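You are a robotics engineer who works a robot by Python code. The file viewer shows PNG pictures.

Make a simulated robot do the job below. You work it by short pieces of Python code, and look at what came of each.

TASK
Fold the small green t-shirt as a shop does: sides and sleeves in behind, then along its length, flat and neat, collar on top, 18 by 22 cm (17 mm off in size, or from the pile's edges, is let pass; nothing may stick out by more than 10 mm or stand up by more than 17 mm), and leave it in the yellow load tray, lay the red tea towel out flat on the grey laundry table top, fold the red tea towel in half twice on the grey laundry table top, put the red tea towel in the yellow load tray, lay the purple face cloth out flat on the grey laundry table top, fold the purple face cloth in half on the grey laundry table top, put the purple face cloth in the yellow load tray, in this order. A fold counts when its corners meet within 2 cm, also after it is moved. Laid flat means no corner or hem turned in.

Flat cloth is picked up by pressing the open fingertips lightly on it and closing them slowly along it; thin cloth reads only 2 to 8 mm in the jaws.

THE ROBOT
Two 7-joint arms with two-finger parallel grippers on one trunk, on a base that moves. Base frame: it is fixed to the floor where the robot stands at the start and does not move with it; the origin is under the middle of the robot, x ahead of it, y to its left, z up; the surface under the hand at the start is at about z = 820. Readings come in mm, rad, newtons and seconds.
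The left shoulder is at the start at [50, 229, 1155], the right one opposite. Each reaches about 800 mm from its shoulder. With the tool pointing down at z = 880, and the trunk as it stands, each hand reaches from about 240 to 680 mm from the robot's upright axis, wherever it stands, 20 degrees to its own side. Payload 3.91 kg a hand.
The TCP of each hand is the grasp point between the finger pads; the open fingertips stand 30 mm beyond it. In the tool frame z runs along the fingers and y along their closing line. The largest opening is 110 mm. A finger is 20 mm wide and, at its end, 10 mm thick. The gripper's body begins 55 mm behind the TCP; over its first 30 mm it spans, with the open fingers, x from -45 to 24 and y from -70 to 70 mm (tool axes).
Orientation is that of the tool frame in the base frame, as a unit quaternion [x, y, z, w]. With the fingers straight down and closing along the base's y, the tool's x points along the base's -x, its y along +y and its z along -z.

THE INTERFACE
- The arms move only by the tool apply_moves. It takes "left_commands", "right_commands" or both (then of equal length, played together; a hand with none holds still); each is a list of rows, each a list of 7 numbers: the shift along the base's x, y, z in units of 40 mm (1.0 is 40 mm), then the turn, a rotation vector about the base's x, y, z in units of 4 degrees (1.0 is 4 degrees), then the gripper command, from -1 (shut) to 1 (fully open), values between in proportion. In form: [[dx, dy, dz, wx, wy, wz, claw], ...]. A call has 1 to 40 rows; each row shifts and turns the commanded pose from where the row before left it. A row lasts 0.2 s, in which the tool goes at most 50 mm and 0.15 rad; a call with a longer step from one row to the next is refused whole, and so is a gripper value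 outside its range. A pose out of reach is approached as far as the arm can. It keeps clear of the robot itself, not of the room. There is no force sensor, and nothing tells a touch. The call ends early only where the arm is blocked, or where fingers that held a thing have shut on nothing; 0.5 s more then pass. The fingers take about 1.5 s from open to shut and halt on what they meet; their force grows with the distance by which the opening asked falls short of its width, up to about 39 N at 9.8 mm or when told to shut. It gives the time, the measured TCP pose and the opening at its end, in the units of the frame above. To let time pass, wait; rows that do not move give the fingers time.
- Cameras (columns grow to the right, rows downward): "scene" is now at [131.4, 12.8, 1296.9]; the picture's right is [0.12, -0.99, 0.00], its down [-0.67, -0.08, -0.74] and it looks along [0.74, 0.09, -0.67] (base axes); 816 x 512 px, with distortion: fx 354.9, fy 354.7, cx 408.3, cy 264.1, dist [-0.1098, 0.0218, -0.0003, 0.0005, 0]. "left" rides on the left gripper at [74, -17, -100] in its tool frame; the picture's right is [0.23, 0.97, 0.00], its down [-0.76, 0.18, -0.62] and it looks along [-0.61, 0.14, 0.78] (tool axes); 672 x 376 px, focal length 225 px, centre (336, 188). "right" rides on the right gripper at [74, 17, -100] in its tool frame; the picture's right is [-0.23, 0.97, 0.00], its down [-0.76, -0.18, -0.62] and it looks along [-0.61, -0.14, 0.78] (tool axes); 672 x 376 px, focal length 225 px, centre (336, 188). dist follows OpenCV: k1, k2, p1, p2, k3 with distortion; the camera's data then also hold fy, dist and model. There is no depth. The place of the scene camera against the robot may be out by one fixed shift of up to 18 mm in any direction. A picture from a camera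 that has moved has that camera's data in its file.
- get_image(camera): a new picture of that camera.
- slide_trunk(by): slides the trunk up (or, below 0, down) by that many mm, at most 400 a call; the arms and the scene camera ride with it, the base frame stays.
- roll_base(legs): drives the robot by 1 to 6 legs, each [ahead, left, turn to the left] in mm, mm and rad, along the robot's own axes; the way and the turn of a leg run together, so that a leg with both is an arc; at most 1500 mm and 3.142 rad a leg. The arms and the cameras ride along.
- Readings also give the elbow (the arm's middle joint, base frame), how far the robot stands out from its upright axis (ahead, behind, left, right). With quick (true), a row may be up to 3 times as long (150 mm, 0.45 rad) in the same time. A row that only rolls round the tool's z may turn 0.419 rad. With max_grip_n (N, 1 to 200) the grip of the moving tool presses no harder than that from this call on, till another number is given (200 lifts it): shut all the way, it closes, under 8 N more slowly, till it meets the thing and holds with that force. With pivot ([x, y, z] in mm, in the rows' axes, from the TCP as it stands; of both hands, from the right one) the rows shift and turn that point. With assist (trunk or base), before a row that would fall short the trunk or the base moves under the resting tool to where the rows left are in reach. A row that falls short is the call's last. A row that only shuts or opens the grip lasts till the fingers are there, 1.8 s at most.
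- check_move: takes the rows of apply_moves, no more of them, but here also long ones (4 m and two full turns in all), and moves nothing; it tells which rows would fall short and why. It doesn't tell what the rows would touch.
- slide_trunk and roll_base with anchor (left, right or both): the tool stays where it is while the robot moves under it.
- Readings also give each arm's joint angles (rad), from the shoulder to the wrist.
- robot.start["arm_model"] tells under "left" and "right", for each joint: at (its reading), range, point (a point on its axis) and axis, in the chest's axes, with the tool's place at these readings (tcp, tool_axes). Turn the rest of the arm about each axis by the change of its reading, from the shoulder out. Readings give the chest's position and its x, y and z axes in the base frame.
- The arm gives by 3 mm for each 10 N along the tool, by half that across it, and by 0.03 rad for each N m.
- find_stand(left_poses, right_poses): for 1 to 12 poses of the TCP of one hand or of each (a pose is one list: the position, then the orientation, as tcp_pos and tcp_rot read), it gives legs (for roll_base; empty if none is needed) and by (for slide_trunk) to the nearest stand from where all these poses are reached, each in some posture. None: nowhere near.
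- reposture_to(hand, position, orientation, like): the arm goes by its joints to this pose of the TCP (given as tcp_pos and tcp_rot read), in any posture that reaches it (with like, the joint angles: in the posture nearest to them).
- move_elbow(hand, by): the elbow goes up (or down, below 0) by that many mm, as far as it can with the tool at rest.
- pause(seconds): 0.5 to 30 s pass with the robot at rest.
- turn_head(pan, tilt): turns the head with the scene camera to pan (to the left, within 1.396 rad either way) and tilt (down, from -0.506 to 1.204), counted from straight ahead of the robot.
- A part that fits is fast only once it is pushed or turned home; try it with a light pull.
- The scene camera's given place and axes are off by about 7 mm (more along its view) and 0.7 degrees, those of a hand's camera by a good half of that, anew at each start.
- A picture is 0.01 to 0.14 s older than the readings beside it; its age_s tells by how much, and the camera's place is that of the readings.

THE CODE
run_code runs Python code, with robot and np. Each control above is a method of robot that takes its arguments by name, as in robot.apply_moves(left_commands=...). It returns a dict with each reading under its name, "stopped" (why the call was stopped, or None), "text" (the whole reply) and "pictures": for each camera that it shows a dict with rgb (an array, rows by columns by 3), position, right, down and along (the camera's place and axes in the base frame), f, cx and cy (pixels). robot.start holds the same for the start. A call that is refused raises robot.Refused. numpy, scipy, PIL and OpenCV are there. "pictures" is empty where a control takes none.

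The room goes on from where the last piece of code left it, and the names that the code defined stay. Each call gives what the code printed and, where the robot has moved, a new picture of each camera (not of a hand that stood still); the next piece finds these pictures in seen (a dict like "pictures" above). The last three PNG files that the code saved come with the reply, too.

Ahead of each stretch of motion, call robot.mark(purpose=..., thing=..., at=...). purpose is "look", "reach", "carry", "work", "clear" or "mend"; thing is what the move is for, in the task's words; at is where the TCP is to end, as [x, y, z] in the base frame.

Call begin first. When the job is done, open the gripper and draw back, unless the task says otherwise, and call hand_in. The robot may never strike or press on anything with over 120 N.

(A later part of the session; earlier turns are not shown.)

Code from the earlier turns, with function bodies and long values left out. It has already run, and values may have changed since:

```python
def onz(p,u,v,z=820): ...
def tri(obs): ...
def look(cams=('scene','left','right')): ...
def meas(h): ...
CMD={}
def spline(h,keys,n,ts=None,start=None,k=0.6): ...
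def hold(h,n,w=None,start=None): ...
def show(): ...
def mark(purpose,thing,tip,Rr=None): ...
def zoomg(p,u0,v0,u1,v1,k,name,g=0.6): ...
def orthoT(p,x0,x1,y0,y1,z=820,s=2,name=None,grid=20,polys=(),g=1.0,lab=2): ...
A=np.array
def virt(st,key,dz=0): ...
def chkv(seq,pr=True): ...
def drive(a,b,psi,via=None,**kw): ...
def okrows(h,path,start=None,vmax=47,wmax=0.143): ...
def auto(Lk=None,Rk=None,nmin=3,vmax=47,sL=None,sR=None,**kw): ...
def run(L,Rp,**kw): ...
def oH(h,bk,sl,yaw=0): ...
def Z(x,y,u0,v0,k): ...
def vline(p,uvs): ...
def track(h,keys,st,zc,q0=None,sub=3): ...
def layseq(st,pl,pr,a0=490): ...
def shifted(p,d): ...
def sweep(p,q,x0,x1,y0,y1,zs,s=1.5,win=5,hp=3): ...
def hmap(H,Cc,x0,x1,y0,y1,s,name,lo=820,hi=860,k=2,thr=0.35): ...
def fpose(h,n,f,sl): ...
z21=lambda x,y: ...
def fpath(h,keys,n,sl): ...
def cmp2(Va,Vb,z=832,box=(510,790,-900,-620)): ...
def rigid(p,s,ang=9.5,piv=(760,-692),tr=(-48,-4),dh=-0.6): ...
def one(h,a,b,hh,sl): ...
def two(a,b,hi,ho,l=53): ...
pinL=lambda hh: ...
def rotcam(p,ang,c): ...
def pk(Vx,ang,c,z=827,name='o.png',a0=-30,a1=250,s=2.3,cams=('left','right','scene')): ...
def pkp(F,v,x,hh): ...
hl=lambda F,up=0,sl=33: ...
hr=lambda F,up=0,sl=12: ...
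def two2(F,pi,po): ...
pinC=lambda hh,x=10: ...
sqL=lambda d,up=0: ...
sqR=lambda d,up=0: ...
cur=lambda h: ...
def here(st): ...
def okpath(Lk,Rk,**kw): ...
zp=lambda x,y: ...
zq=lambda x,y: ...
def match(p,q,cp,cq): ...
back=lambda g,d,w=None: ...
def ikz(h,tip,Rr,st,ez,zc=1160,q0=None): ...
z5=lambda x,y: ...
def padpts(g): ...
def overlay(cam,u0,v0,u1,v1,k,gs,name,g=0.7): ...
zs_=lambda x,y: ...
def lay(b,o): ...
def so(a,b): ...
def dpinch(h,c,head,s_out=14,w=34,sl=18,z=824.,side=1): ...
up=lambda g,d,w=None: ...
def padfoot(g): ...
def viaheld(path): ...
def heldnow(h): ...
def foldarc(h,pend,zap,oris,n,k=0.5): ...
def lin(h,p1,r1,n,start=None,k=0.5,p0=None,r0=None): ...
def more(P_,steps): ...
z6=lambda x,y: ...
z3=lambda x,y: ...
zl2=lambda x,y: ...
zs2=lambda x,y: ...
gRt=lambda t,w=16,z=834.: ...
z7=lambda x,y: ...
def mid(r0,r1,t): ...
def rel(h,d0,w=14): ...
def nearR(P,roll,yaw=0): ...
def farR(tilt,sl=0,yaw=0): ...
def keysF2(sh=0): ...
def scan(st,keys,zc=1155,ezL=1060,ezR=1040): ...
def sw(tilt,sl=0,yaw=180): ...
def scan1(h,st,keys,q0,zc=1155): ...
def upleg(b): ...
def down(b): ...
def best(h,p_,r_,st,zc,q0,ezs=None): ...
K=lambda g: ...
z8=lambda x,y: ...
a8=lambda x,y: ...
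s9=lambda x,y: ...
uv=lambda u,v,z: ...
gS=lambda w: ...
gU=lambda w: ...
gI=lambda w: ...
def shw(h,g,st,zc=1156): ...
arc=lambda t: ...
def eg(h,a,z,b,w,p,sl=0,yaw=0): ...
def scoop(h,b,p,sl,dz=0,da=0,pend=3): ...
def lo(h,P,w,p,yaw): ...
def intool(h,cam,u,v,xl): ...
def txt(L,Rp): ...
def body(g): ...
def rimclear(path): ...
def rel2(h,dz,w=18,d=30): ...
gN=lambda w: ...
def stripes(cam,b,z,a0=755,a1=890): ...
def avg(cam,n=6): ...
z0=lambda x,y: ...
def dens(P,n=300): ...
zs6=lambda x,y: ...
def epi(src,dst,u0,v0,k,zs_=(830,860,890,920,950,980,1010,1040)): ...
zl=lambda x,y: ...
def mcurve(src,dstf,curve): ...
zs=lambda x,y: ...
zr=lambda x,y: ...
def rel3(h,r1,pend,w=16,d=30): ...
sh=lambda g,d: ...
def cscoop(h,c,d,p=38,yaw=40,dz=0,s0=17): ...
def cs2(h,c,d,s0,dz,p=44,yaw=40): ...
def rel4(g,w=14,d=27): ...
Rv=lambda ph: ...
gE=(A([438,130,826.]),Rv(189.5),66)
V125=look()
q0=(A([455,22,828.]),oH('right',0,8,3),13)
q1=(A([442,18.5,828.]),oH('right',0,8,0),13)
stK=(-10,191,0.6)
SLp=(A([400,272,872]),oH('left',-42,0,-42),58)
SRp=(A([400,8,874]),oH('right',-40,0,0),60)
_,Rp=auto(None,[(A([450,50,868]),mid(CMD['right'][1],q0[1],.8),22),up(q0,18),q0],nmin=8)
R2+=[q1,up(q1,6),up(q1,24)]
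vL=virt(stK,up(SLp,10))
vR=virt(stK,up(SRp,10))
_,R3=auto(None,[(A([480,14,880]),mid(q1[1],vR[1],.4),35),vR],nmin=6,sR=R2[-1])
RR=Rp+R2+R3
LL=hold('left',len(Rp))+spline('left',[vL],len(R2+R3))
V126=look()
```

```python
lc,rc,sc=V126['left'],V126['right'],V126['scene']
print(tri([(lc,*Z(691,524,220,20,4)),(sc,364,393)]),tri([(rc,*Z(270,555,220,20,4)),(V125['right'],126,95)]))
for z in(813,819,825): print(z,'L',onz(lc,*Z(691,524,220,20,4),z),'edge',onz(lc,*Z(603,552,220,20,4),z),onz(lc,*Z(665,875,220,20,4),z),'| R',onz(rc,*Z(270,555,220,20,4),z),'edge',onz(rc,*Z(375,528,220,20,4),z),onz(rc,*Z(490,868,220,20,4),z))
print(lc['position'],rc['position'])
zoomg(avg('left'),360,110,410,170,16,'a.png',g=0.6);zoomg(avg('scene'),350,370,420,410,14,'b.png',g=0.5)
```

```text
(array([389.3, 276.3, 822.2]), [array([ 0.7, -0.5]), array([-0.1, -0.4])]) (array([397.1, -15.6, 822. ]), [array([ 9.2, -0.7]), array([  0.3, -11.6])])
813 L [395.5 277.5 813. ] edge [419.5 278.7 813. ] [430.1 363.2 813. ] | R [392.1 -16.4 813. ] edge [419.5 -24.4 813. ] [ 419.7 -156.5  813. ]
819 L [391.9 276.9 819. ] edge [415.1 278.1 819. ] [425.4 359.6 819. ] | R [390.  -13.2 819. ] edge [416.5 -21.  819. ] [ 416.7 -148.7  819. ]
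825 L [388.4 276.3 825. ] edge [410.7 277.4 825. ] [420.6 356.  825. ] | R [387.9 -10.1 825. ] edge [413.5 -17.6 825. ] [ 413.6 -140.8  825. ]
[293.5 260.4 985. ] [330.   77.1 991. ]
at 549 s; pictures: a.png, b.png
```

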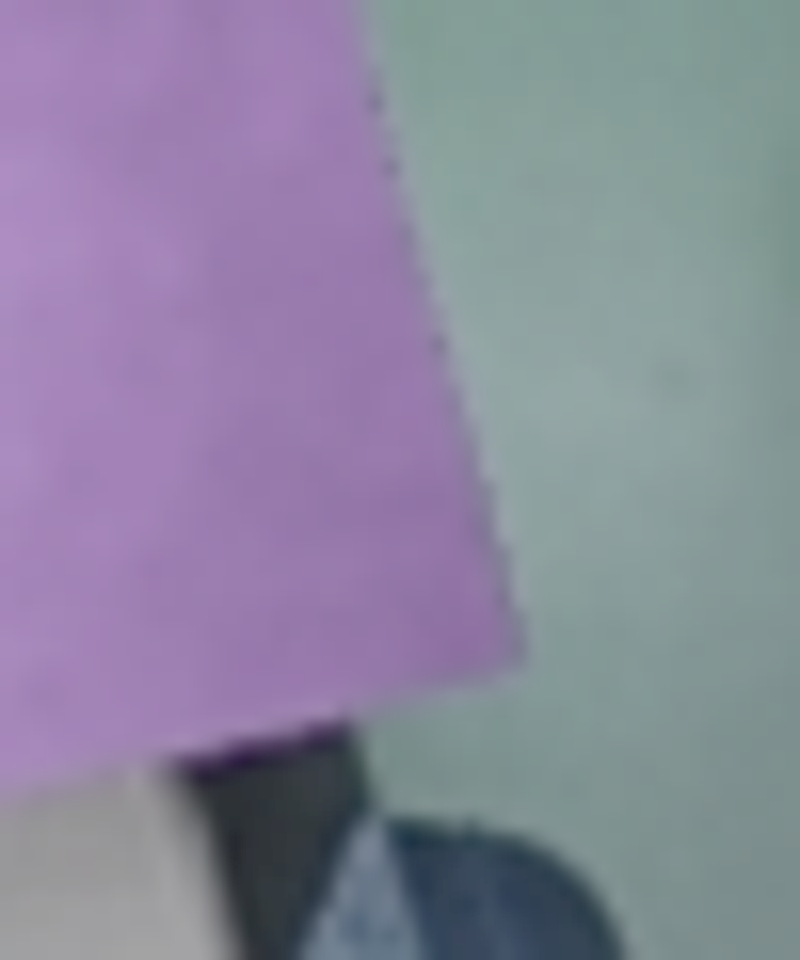

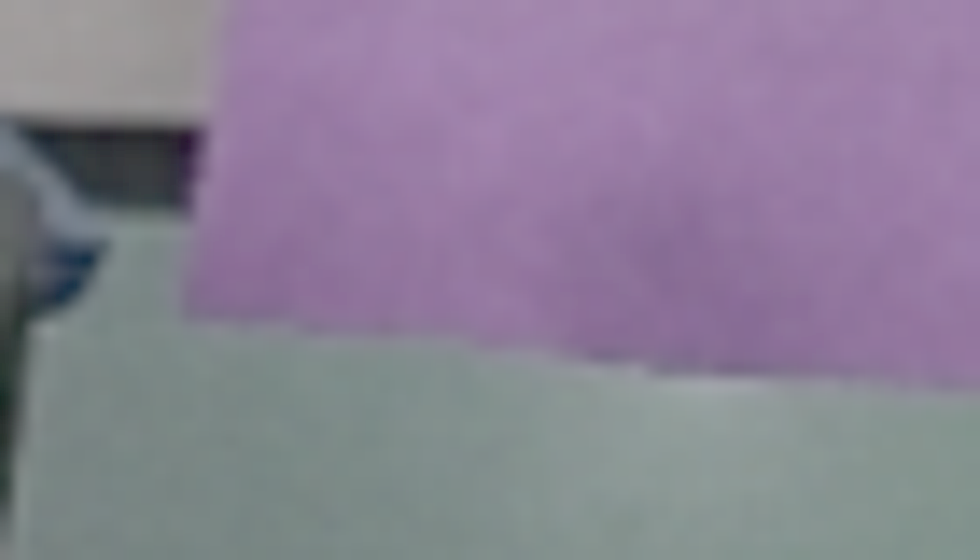

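```python
import inspect
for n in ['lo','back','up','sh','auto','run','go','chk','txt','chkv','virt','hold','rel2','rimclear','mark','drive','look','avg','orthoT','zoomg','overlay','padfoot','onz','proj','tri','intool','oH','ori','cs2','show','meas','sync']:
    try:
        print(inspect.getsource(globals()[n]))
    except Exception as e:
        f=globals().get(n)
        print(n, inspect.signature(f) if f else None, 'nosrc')
show()
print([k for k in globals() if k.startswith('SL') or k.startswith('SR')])
```

```text
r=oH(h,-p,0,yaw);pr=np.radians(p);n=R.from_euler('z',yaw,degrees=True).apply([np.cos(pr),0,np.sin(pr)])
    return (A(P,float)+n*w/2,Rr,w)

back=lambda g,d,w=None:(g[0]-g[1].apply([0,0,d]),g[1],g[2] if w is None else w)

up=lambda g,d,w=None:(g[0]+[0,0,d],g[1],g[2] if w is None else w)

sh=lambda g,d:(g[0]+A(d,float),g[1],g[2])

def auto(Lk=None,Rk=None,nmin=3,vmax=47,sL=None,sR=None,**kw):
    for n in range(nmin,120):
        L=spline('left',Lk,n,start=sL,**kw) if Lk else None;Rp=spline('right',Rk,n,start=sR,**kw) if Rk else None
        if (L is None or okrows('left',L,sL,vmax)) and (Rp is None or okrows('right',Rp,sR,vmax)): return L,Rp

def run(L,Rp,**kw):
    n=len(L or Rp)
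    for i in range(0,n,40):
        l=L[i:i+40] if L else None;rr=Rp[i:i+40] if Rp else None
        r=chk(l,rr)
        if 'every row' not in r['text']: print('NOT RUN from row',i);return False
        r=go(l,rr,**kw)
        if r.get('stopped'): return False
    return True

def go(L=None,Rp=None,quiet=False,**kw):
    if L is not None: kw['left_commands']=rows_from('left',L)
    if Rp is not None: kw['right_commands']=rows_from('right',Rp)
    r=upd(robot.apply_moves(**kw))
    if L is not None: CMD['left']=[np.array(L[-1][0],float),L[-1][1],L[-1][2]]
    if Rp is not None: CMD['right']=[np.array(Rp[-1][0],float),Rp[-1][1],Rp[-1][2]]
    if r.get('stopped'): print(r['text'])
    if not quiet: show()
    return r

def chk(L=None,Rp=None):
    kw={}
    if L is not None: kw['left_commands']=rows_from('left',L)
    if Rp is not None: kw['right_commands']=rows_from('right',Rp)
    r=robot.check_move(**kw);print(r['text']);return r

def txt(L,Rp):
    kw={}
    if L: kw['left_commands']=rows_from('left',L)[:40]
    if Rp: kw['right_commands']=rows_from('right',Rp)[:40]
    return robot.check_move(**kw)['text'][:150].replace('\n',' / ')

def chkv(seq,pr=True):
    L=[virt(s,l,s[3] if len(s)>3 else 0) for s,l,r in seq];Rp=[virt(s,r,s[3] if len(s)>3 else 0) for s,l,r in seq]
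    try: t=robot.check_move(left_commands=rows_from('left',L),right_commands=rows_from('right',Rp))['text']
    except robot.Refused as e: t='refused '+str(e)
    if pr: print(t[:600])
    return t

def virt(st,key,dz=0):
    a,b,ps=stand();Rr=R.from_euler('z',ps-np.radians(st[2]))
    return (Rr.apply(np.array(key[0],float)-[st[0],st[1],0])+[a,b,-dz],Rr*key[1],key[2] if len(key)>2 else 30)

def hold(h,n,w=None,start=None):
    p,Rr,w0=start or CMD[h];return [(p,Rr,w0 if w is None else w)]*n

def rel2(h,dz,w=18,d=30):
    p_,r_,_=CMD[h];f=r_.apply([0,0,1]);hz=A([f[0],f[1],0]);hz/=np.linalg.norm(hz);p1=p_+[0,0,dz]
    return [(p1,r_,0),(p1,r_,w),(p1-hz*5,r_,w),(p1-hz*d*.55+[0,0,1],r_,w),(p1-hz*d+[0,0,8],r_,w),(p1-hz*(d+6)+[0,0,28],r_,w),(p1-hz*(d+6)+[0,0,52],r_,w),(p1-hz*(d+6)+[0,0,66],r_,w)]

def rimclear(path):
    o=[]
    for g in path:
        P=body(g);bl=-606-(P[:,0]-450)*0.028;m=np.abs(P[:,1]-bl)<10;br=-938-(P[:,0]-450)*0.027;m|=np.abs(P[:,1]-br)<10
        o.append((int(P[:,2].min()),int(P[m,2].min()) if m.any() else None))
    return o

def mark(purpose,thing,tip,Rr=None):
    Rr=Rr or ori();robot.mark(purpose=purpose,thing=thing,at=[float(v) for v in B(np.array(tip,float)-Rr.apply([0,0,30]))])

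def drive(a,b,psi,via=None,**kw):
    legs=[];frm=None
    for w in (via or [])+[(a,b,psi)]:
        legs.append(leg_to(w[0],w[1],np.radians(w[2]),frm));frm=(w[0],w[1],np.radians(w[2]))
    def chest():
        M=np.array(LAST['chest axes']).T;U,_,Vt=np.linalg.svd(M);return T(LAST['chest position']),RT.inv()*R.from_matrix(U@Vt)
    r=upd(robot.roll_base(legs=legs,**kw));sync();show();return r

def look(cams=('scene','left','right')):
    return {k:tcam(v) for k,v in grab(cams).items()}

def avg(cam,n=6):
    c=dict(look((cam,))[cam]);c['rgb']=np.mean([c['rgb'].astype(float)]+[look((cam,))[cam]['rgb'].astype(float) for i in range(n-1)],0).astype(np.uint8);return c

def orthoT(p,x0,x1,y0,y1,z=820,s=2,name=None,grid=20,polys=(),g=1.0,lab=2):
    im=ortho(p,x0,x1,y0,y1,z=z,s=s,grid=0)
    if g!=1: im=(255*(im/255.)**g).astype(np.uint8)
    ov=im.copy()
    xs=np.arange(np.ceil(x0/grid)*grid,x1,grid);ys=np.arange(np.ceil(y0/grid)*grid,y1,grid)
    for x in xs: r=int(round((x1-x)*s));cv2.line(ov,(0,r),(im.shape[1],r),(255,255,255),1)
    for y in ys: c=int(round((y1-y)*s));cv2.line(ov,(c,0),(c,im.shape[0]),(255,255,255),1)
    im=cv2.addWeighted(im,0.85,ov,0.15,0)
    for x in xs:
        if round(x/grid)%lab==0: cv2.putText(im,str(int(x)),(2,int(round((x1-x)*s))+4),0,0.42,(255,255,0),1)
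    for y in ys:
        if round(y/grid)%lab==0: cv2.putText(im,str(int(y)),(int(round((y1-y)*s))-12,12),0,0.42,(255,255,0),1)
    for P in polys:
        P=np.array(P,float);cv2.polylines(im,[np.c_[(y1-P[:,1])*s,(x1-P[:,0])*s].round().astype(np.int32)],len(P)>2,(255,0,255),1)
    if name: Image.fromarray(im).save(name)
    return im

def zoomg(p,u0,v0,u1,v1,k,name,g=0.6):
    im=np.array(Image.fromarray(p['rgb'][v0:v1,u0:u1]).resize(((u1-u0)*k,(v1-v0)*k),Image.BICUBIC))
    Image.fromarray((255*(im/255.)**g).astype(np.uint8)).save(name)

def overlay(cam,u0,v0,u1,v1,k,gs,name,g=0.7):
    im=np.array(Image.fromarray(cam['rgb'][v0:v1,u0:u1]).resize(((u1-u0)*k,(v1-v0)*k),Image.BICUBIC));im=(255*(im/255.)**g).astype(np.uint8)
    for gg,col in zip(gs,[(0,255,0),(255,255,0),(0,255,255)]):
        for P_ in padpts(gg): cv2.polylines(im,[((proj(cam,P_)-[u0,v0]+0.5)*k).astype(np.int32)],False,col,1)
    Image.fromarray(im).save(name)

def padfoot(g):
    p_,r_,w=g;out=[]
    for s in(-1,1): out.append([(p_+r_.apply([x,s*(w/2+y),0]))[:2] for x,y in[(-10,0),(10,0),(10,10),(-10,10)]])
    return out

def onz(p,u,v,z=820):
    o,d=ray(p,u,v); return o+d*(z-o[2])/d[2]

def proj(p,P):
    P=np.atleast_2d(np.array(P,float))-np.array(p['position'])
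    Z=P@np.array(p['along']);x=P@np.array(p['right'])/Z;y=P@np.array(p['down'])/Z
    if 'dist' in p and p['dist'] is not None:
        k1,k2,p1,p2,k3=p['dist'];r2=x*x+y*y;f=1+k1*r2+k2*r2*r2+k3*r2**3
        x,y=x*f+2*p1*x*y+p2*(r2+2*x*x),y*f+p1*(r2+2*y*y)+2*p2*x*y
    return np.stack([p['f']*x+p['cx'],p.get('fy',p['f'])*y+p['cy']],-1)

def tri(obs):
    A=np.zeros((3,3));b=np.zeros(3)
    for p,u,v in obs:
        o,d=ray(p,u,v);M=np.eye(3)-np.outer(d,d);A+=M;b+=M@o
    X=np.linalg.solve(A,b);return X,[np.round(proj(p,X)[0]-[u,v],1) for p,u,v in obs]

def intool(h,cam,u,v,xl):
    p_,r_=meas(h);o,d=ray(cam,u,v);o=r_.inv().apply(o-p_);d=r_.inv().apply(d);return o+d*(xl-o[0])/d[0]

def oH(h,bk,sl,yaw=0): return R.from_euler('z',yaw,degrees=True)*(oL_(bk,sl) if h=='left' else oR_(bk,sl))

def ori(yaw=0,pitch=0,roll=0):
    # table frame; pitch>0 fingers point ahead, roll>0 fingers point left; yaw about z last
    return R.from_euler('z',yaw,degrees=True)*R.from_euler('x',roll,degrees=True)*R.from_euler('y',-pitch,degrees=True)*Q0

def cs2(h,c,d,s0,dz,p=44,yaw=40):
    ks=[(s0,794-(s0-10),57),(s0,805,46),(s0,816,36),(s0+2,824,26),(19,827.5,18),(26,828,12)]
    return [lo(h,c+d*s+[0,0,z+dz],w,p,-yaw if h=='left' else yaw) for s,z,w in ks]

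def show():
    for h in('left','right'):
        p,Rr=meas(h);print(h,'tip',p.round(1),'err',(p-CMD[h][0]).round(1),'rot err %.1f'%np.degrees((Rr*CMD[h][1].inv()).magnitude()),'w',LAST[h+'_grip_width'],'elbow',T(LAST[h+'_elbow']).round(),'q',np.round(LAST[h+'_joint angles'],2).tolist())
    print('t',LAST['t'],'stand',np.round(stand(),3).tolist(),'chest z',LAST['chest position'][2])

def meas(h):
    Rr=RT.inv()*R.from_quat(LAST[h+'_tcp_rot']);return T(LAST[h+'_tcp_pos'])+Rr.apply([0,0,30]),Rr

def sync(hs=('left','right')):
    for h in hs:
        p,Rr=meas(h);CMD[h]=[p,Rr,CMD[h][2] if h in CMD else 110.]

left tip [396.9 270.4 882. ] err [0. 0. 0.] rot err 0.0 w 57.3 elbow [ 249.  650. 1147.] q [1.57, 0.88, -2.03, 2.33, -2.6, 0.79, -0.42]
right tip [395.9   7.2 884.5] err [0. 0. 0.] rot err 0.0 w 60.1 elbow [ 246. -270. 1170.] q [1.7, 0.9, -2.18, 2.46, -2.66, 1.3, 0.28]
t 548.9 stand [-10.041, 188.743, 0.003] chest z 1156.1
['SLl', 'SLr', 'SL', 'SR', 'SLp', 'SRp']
at 549 s; pictures: none, as the robot has not moved
```

```python
V127={k:avg(k,4) for k in('scene','left','right')}
print(SLp,SRp)
orthoT(V127['scene'],340,600,-80,340,z=822,s=2.5,g=0.7,name='a.png')
zoomg(V127['left'],0,0,672,376,2,'b.png',0.7)
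zoomg(V127['right'],0,0,672,376,2,'c.png',0.7)
```

```text
(array([400, 272, 872]), Rotation.from_matrix(array([[-0.7, -0.6,  0.5],
                            [-0.7,  0.5, -0.4],
                            [ 0. , -0.7, -0.7]])), 58) (array([400,   8, 874]), Rotation.from_matrix(array([[-0. ,  0.8,  0.6],
                            [ 1. ,  0. ,  0. ],
                            [ 0. ,  0.6, -0.8]])), 60)
at 549 s; pictures: a.png, b.png, c.png
```

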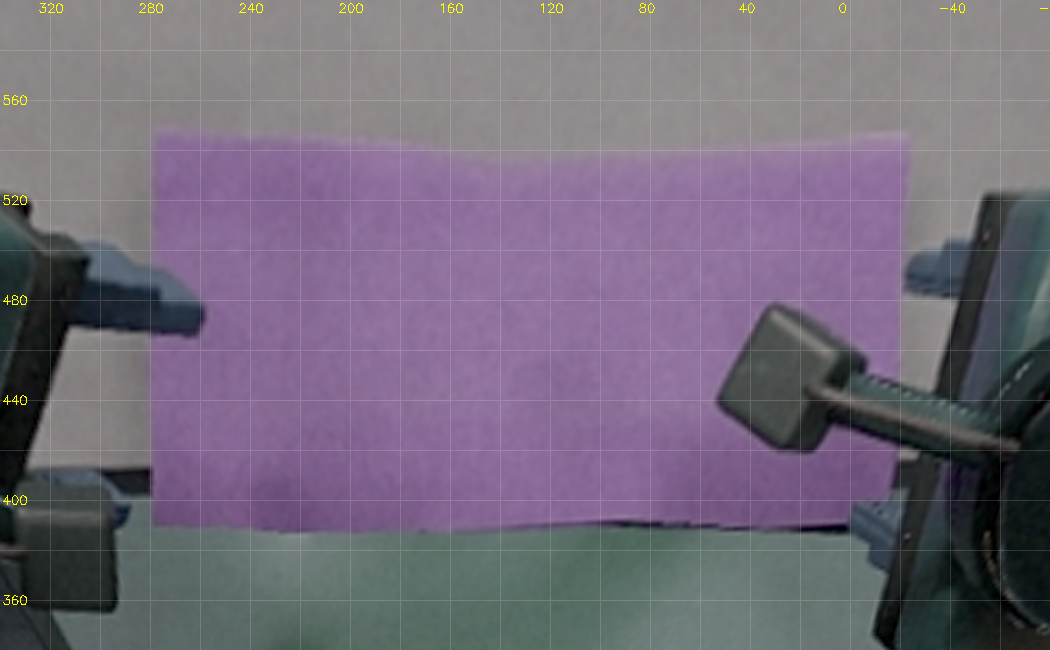

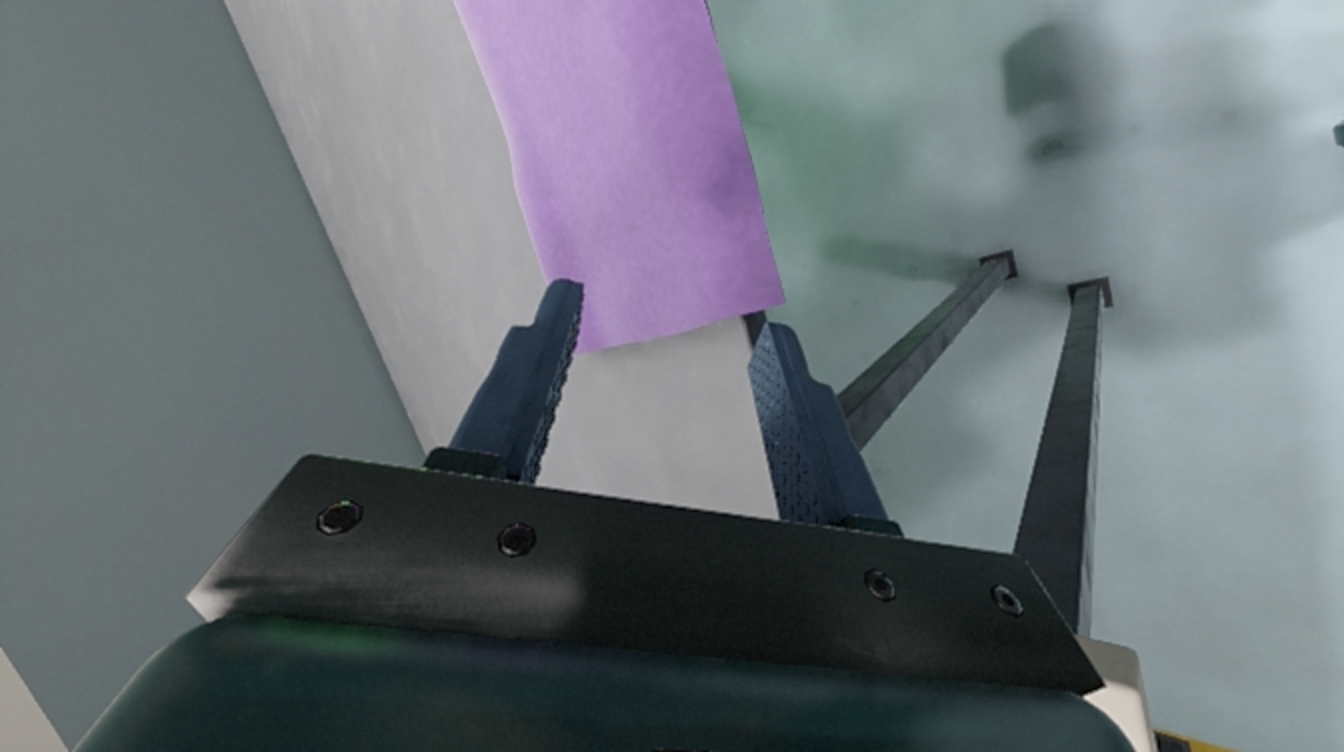

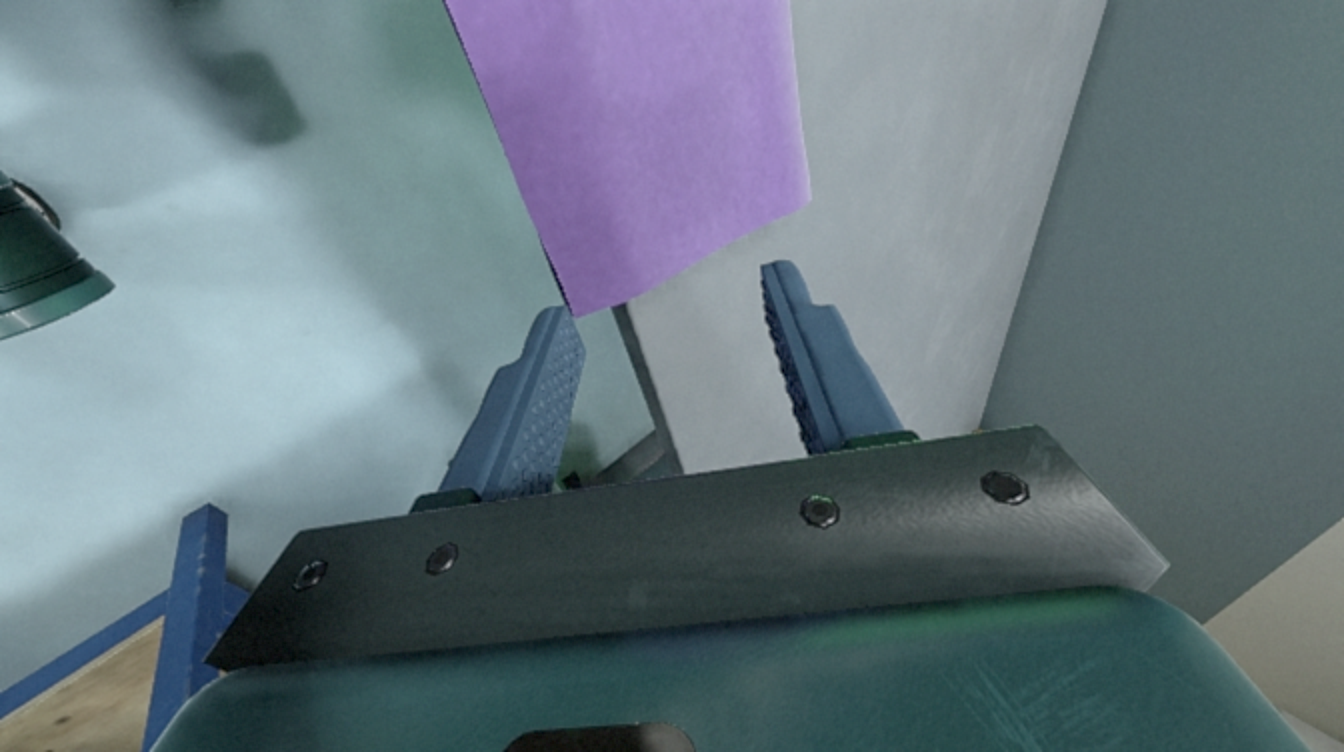

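```python
SL0=lo('left',(401,263,792),60,42,-42);SR0=lo('right',(406,6,798),60,40,0)
gl=back(SL0,48);gr=back(SR0,44)
print(gl[0].round(1),gr[0].round(1))
for g in(gl,gr,SL0,SR0):
    p_,r_,w=g
    P=[p_+r_.apply([x,s*(w/2+y),0]) for s in(-1,1) for x,y in[(-10,0),(10,0)]]
    print(np.round(P,0).tolist())
L,Rp=auto([gl],[gr],nmin=4)
print(txt(L,Rp))
mark('reach','purple face cloth',SL0[0],SL0[1])
run(L,Rp)
V128={k:avg(k,4) for k in('scene','left','right')}
zoomg(V128['left'],280,60,460,220,6,'b.png',0.6)
zoomg(V128['right'],200,60,380,220,6,'c.png',0.6)
```

```text
[393.7 269.6 847.7] [400.7   6.  851. ]
[[417.0, 262.0, 868.0], [404.0, 247.0, 868.0], [384.0, 292.0, 828.0], [370.0, 277.0, 828.0]]
[[378.0, -4.0, 832.0], [378.0, 16.0, 832.0], [424.0, -4.0, 870.0], [424.0, 16.0, 870.0]]
[[441.0, 241.0, 832.0], [427.0, 226.0, 832.0], [408.0, 270.0, 792.0], [394.0, 256.0, 792.0]]
[[406.0, -4.0, 798.0], [406.0, 16.0, 798.0], [452.0, -4.0, 837.0], [452.0, 16.0, 837.0]]
every row is in reach
every row is in reach
left tip [394.8 269.1 847.3] err [ 1.1 -0.5 -0.5] rot err 0.1 w 60.5 elbow [ 251.  645. 1122.] q [1.45, 0.86, -2.03, 2.28, -2.72, 0.79, -0.39]
right tip [401.7   6.7 851.5] err [1.  0.7 0.5] rot err 0.3 w 60.1 elbow [ 252. -264. 1151.] q [1.6, 0.88, -2.21, 2.38, -2.77, 1.27, 0.31]
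t 550.8 stand [-13.719, 190.055, 0.003] chest z 1156.1
at 551 s; pictures: scene, right, left, b.png, c.png
```

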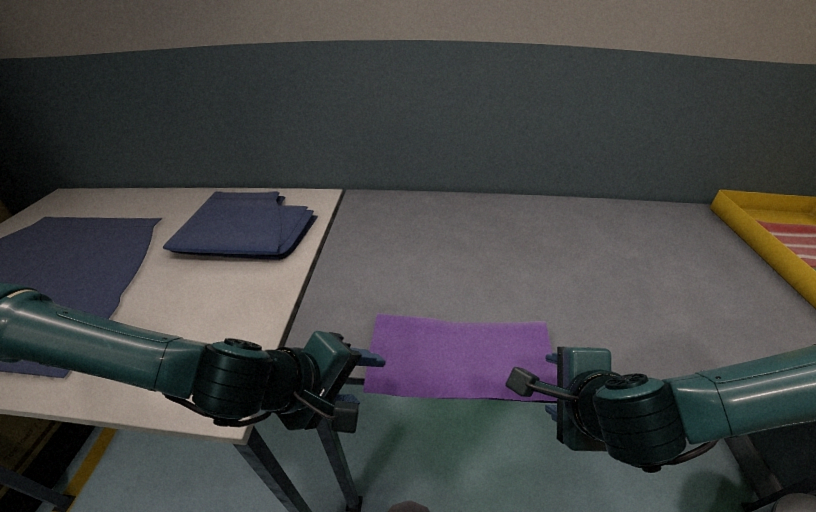

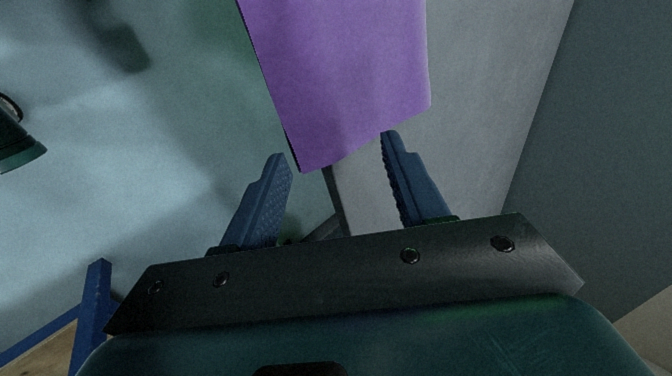

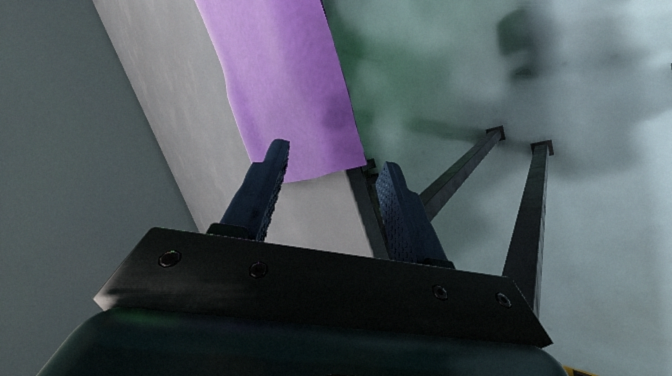

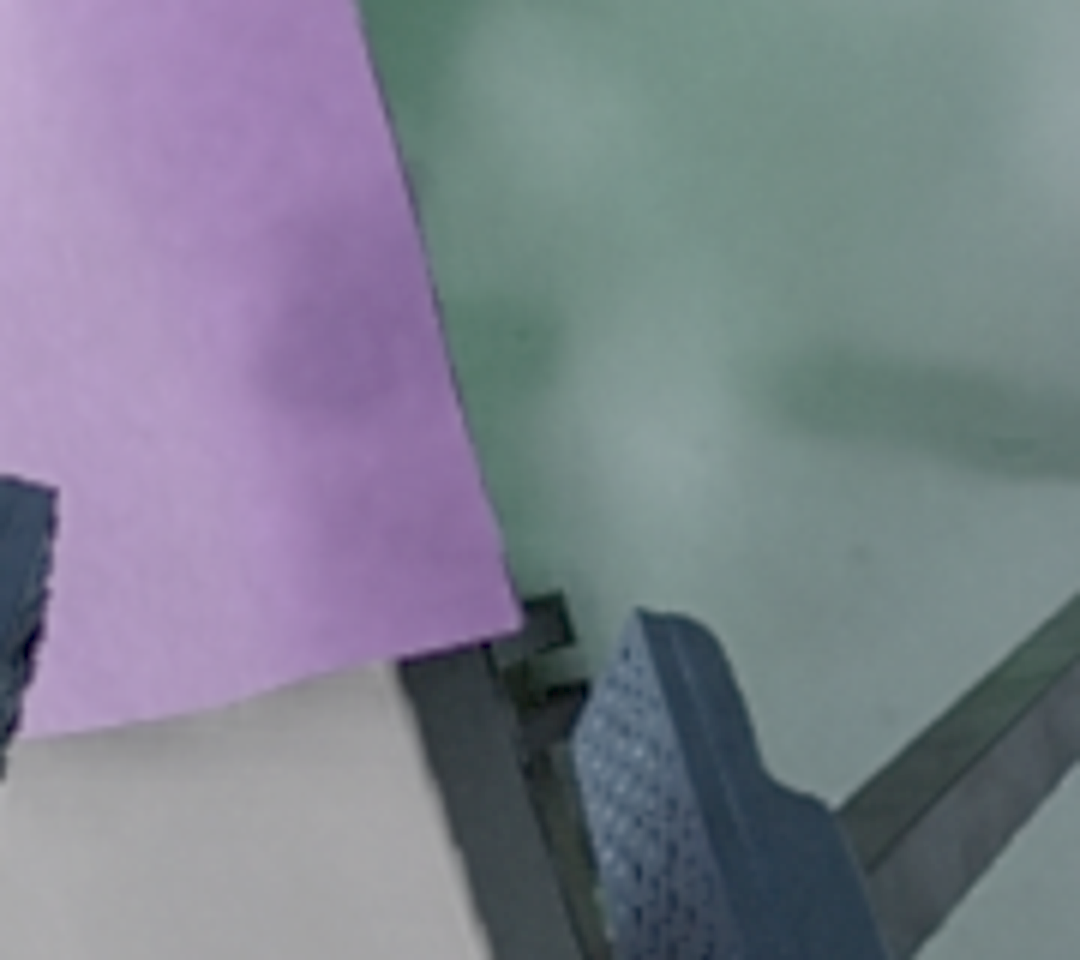

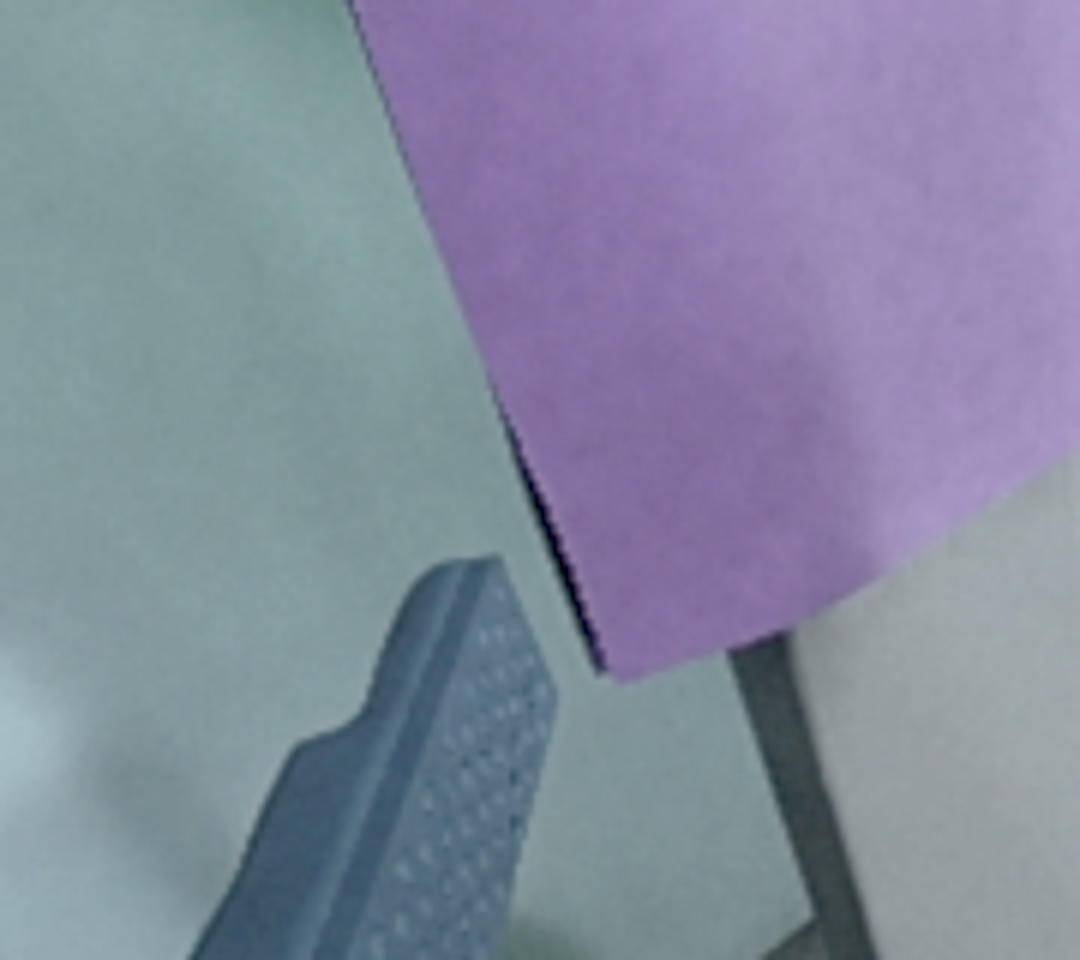

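```python
SL0=lo('left',(401,263,795),60,42,-42);SR0=lo('right',(406,6,799),60,40,0)
L,Rp=auto([SL0],[SR0],nmin=4)
mark('reach','purple face cloth',SL0[0],SL0[1])
run(L,Rp)
V129={k:avg(k,4) for k in('scene','left','right')}
zoomg(V129['left'],240,80,440,260,5,'b.png',0.6)
zoomg(V129['right'],240,80,440,260,5,'c.png',0.6)
zoomg(V129['scene'],330,300,590,430,4,'a.png',0.6)
```

```text
every row is in reach
left tip [418.9 247.5 815. ] err [ 1.3 -0.6 -0.1] rot err 0.2 w 60.5 elbow [ 274.  618. 1103.] q [1.38, 0.74, -2.02, 2.12, -2.77, 0.75, -0.35]
right tip [429.6   6.3 818.3] err [0.6 0.3 0. ] rot err 0.3 w 60.1 elbow [ 263. -252. 1139.] q [1.55, 0.82, -2.22, 2.23, -2.8, 1.18, 0.32]
t 552.1 stand [-13.719, 190.055, 0.003] chest z 1156.5
at 552 s; pictures: scene, right, left, b.png, c.png, a.png
```

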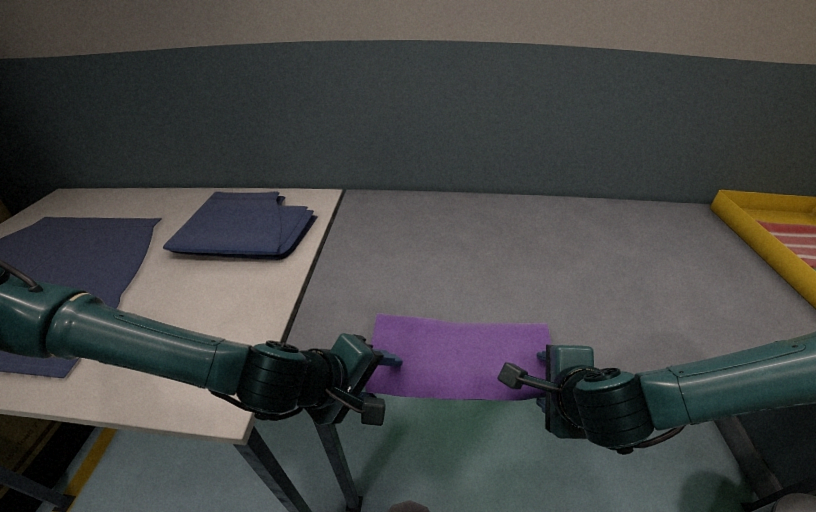

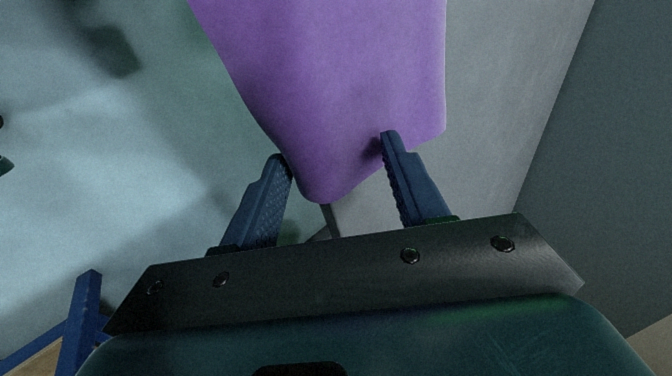

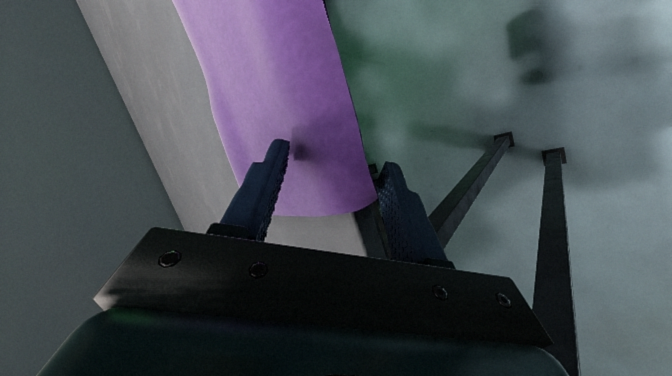

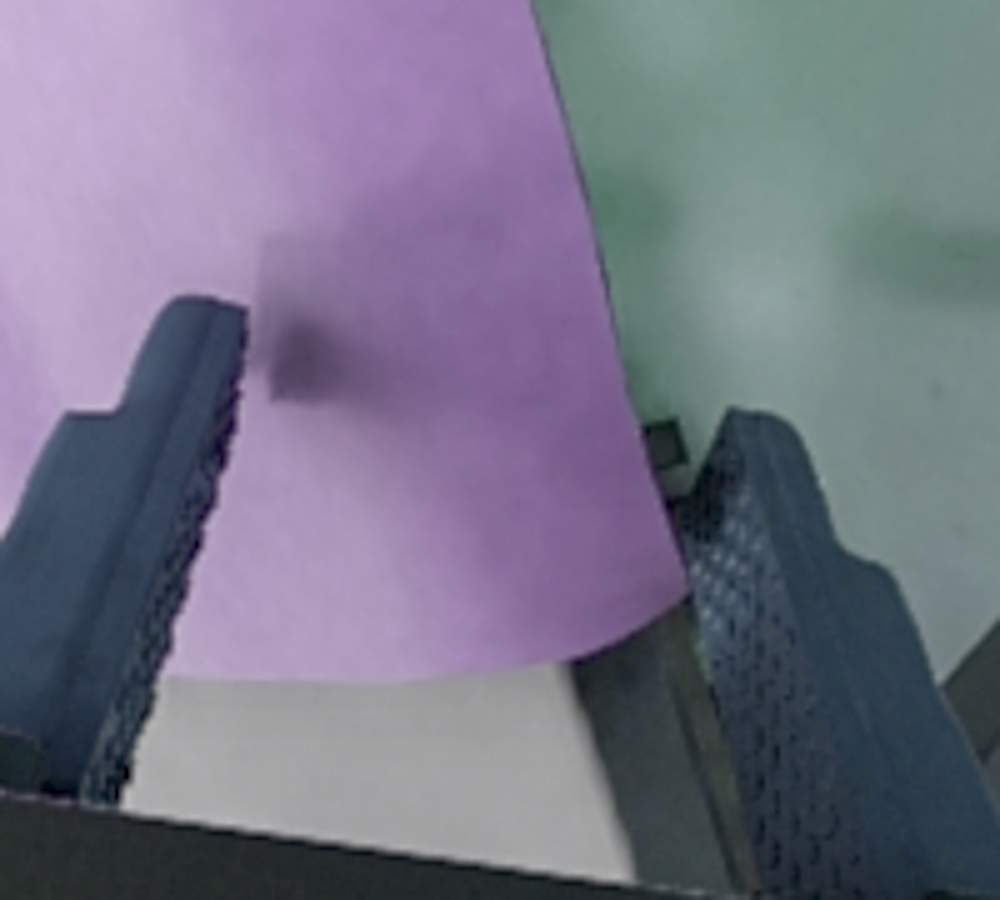

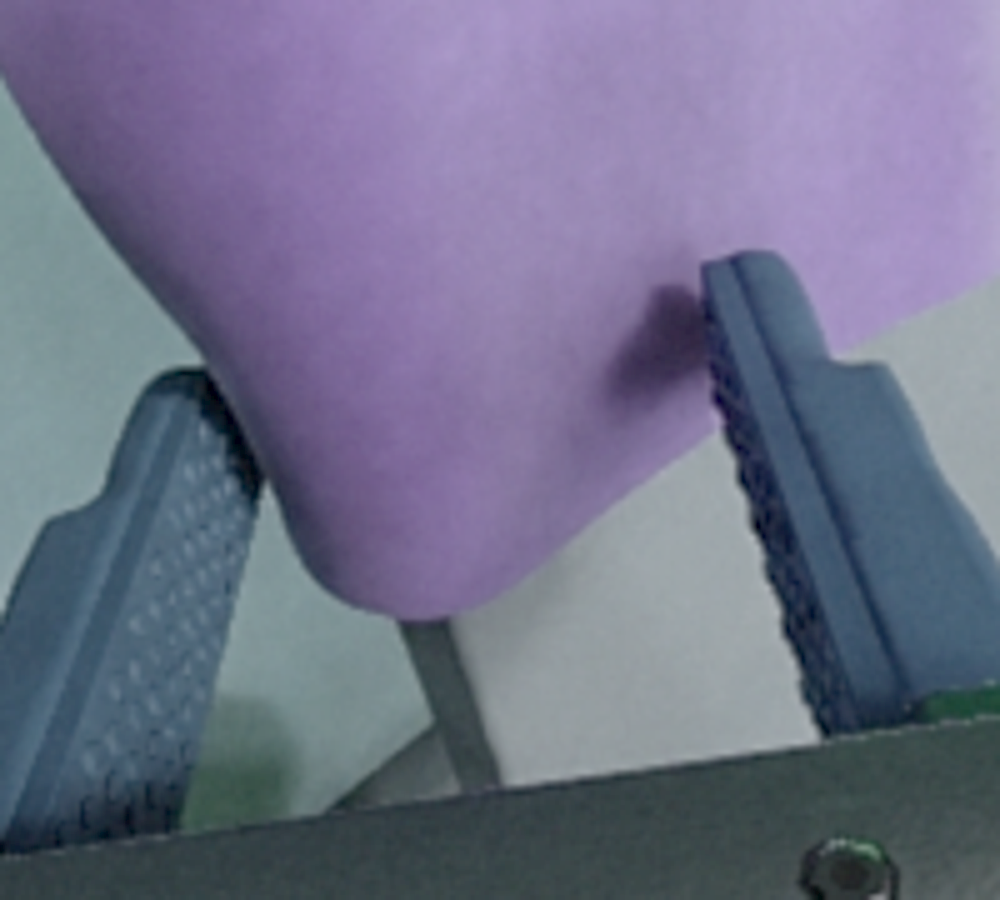

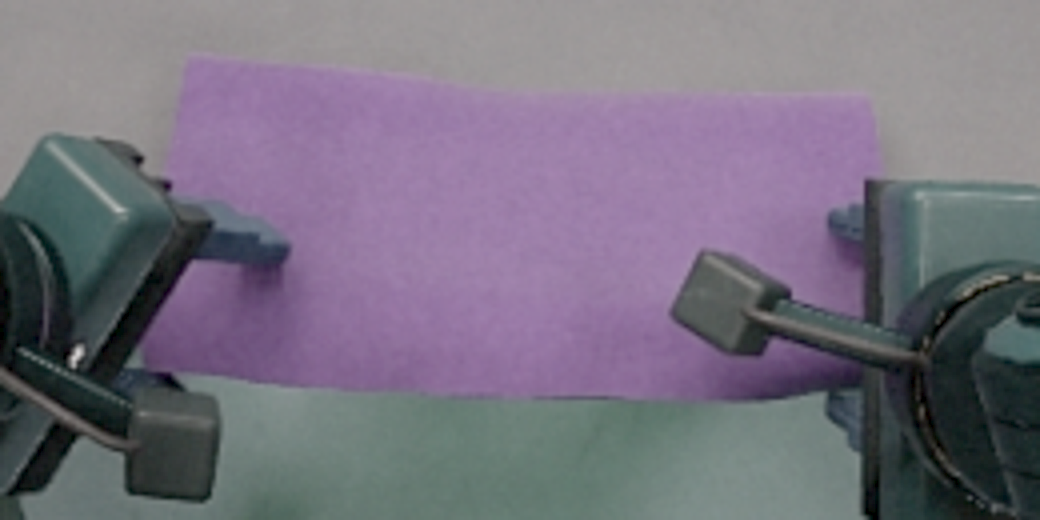

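```python
gl=lo('left',(389,274,787),73,42,-42);gr=lo('right',(390,6,788),76,40,0)
L,Rp=auto([gl],[gr],nmin=4)
L+=hold('left',1,start=L[-1]);Rp+=hold('right',1,start=Rp[-1])
mark('mend','purple face cloth',gr[0],gr[1])
run(L,Rp)
V130={k:avg(k,4) for k in('scene','left','right')}
zoomg(V130['left'],240,80,440,260,5,'b.png',0.6)
zoomg(V130['right'],240,80,440,260,5,'c.png',0.6)
zoomg(V130['scene'],330,300,590,430,4,'a.png',0.6)
```

```text
every row is in reach
left tip [410.  255.9 811.5] err [0.9 0.1 0. ] rot err 0.2 w 73.5 elbow [ 266.  626. 1100.] q [1.37, 0.78, -2.02, 2.15, -2.8, 0.75, -0.35]
right tip [419.8   6.4 812.9] err [0.7 0.4 0.5] rot err 0.2 w 76.0 elbow [ 260. -254. 1129.] q [1.5, 0.83, -2.21, 2.25, -2.84, 1.21, 0.32]
t 553.3 stand [-13.719, 190.055, 0.003] chest z 1155.1
at 553 s; pictures: scene, right, left, b.png, c.png, a.png
```

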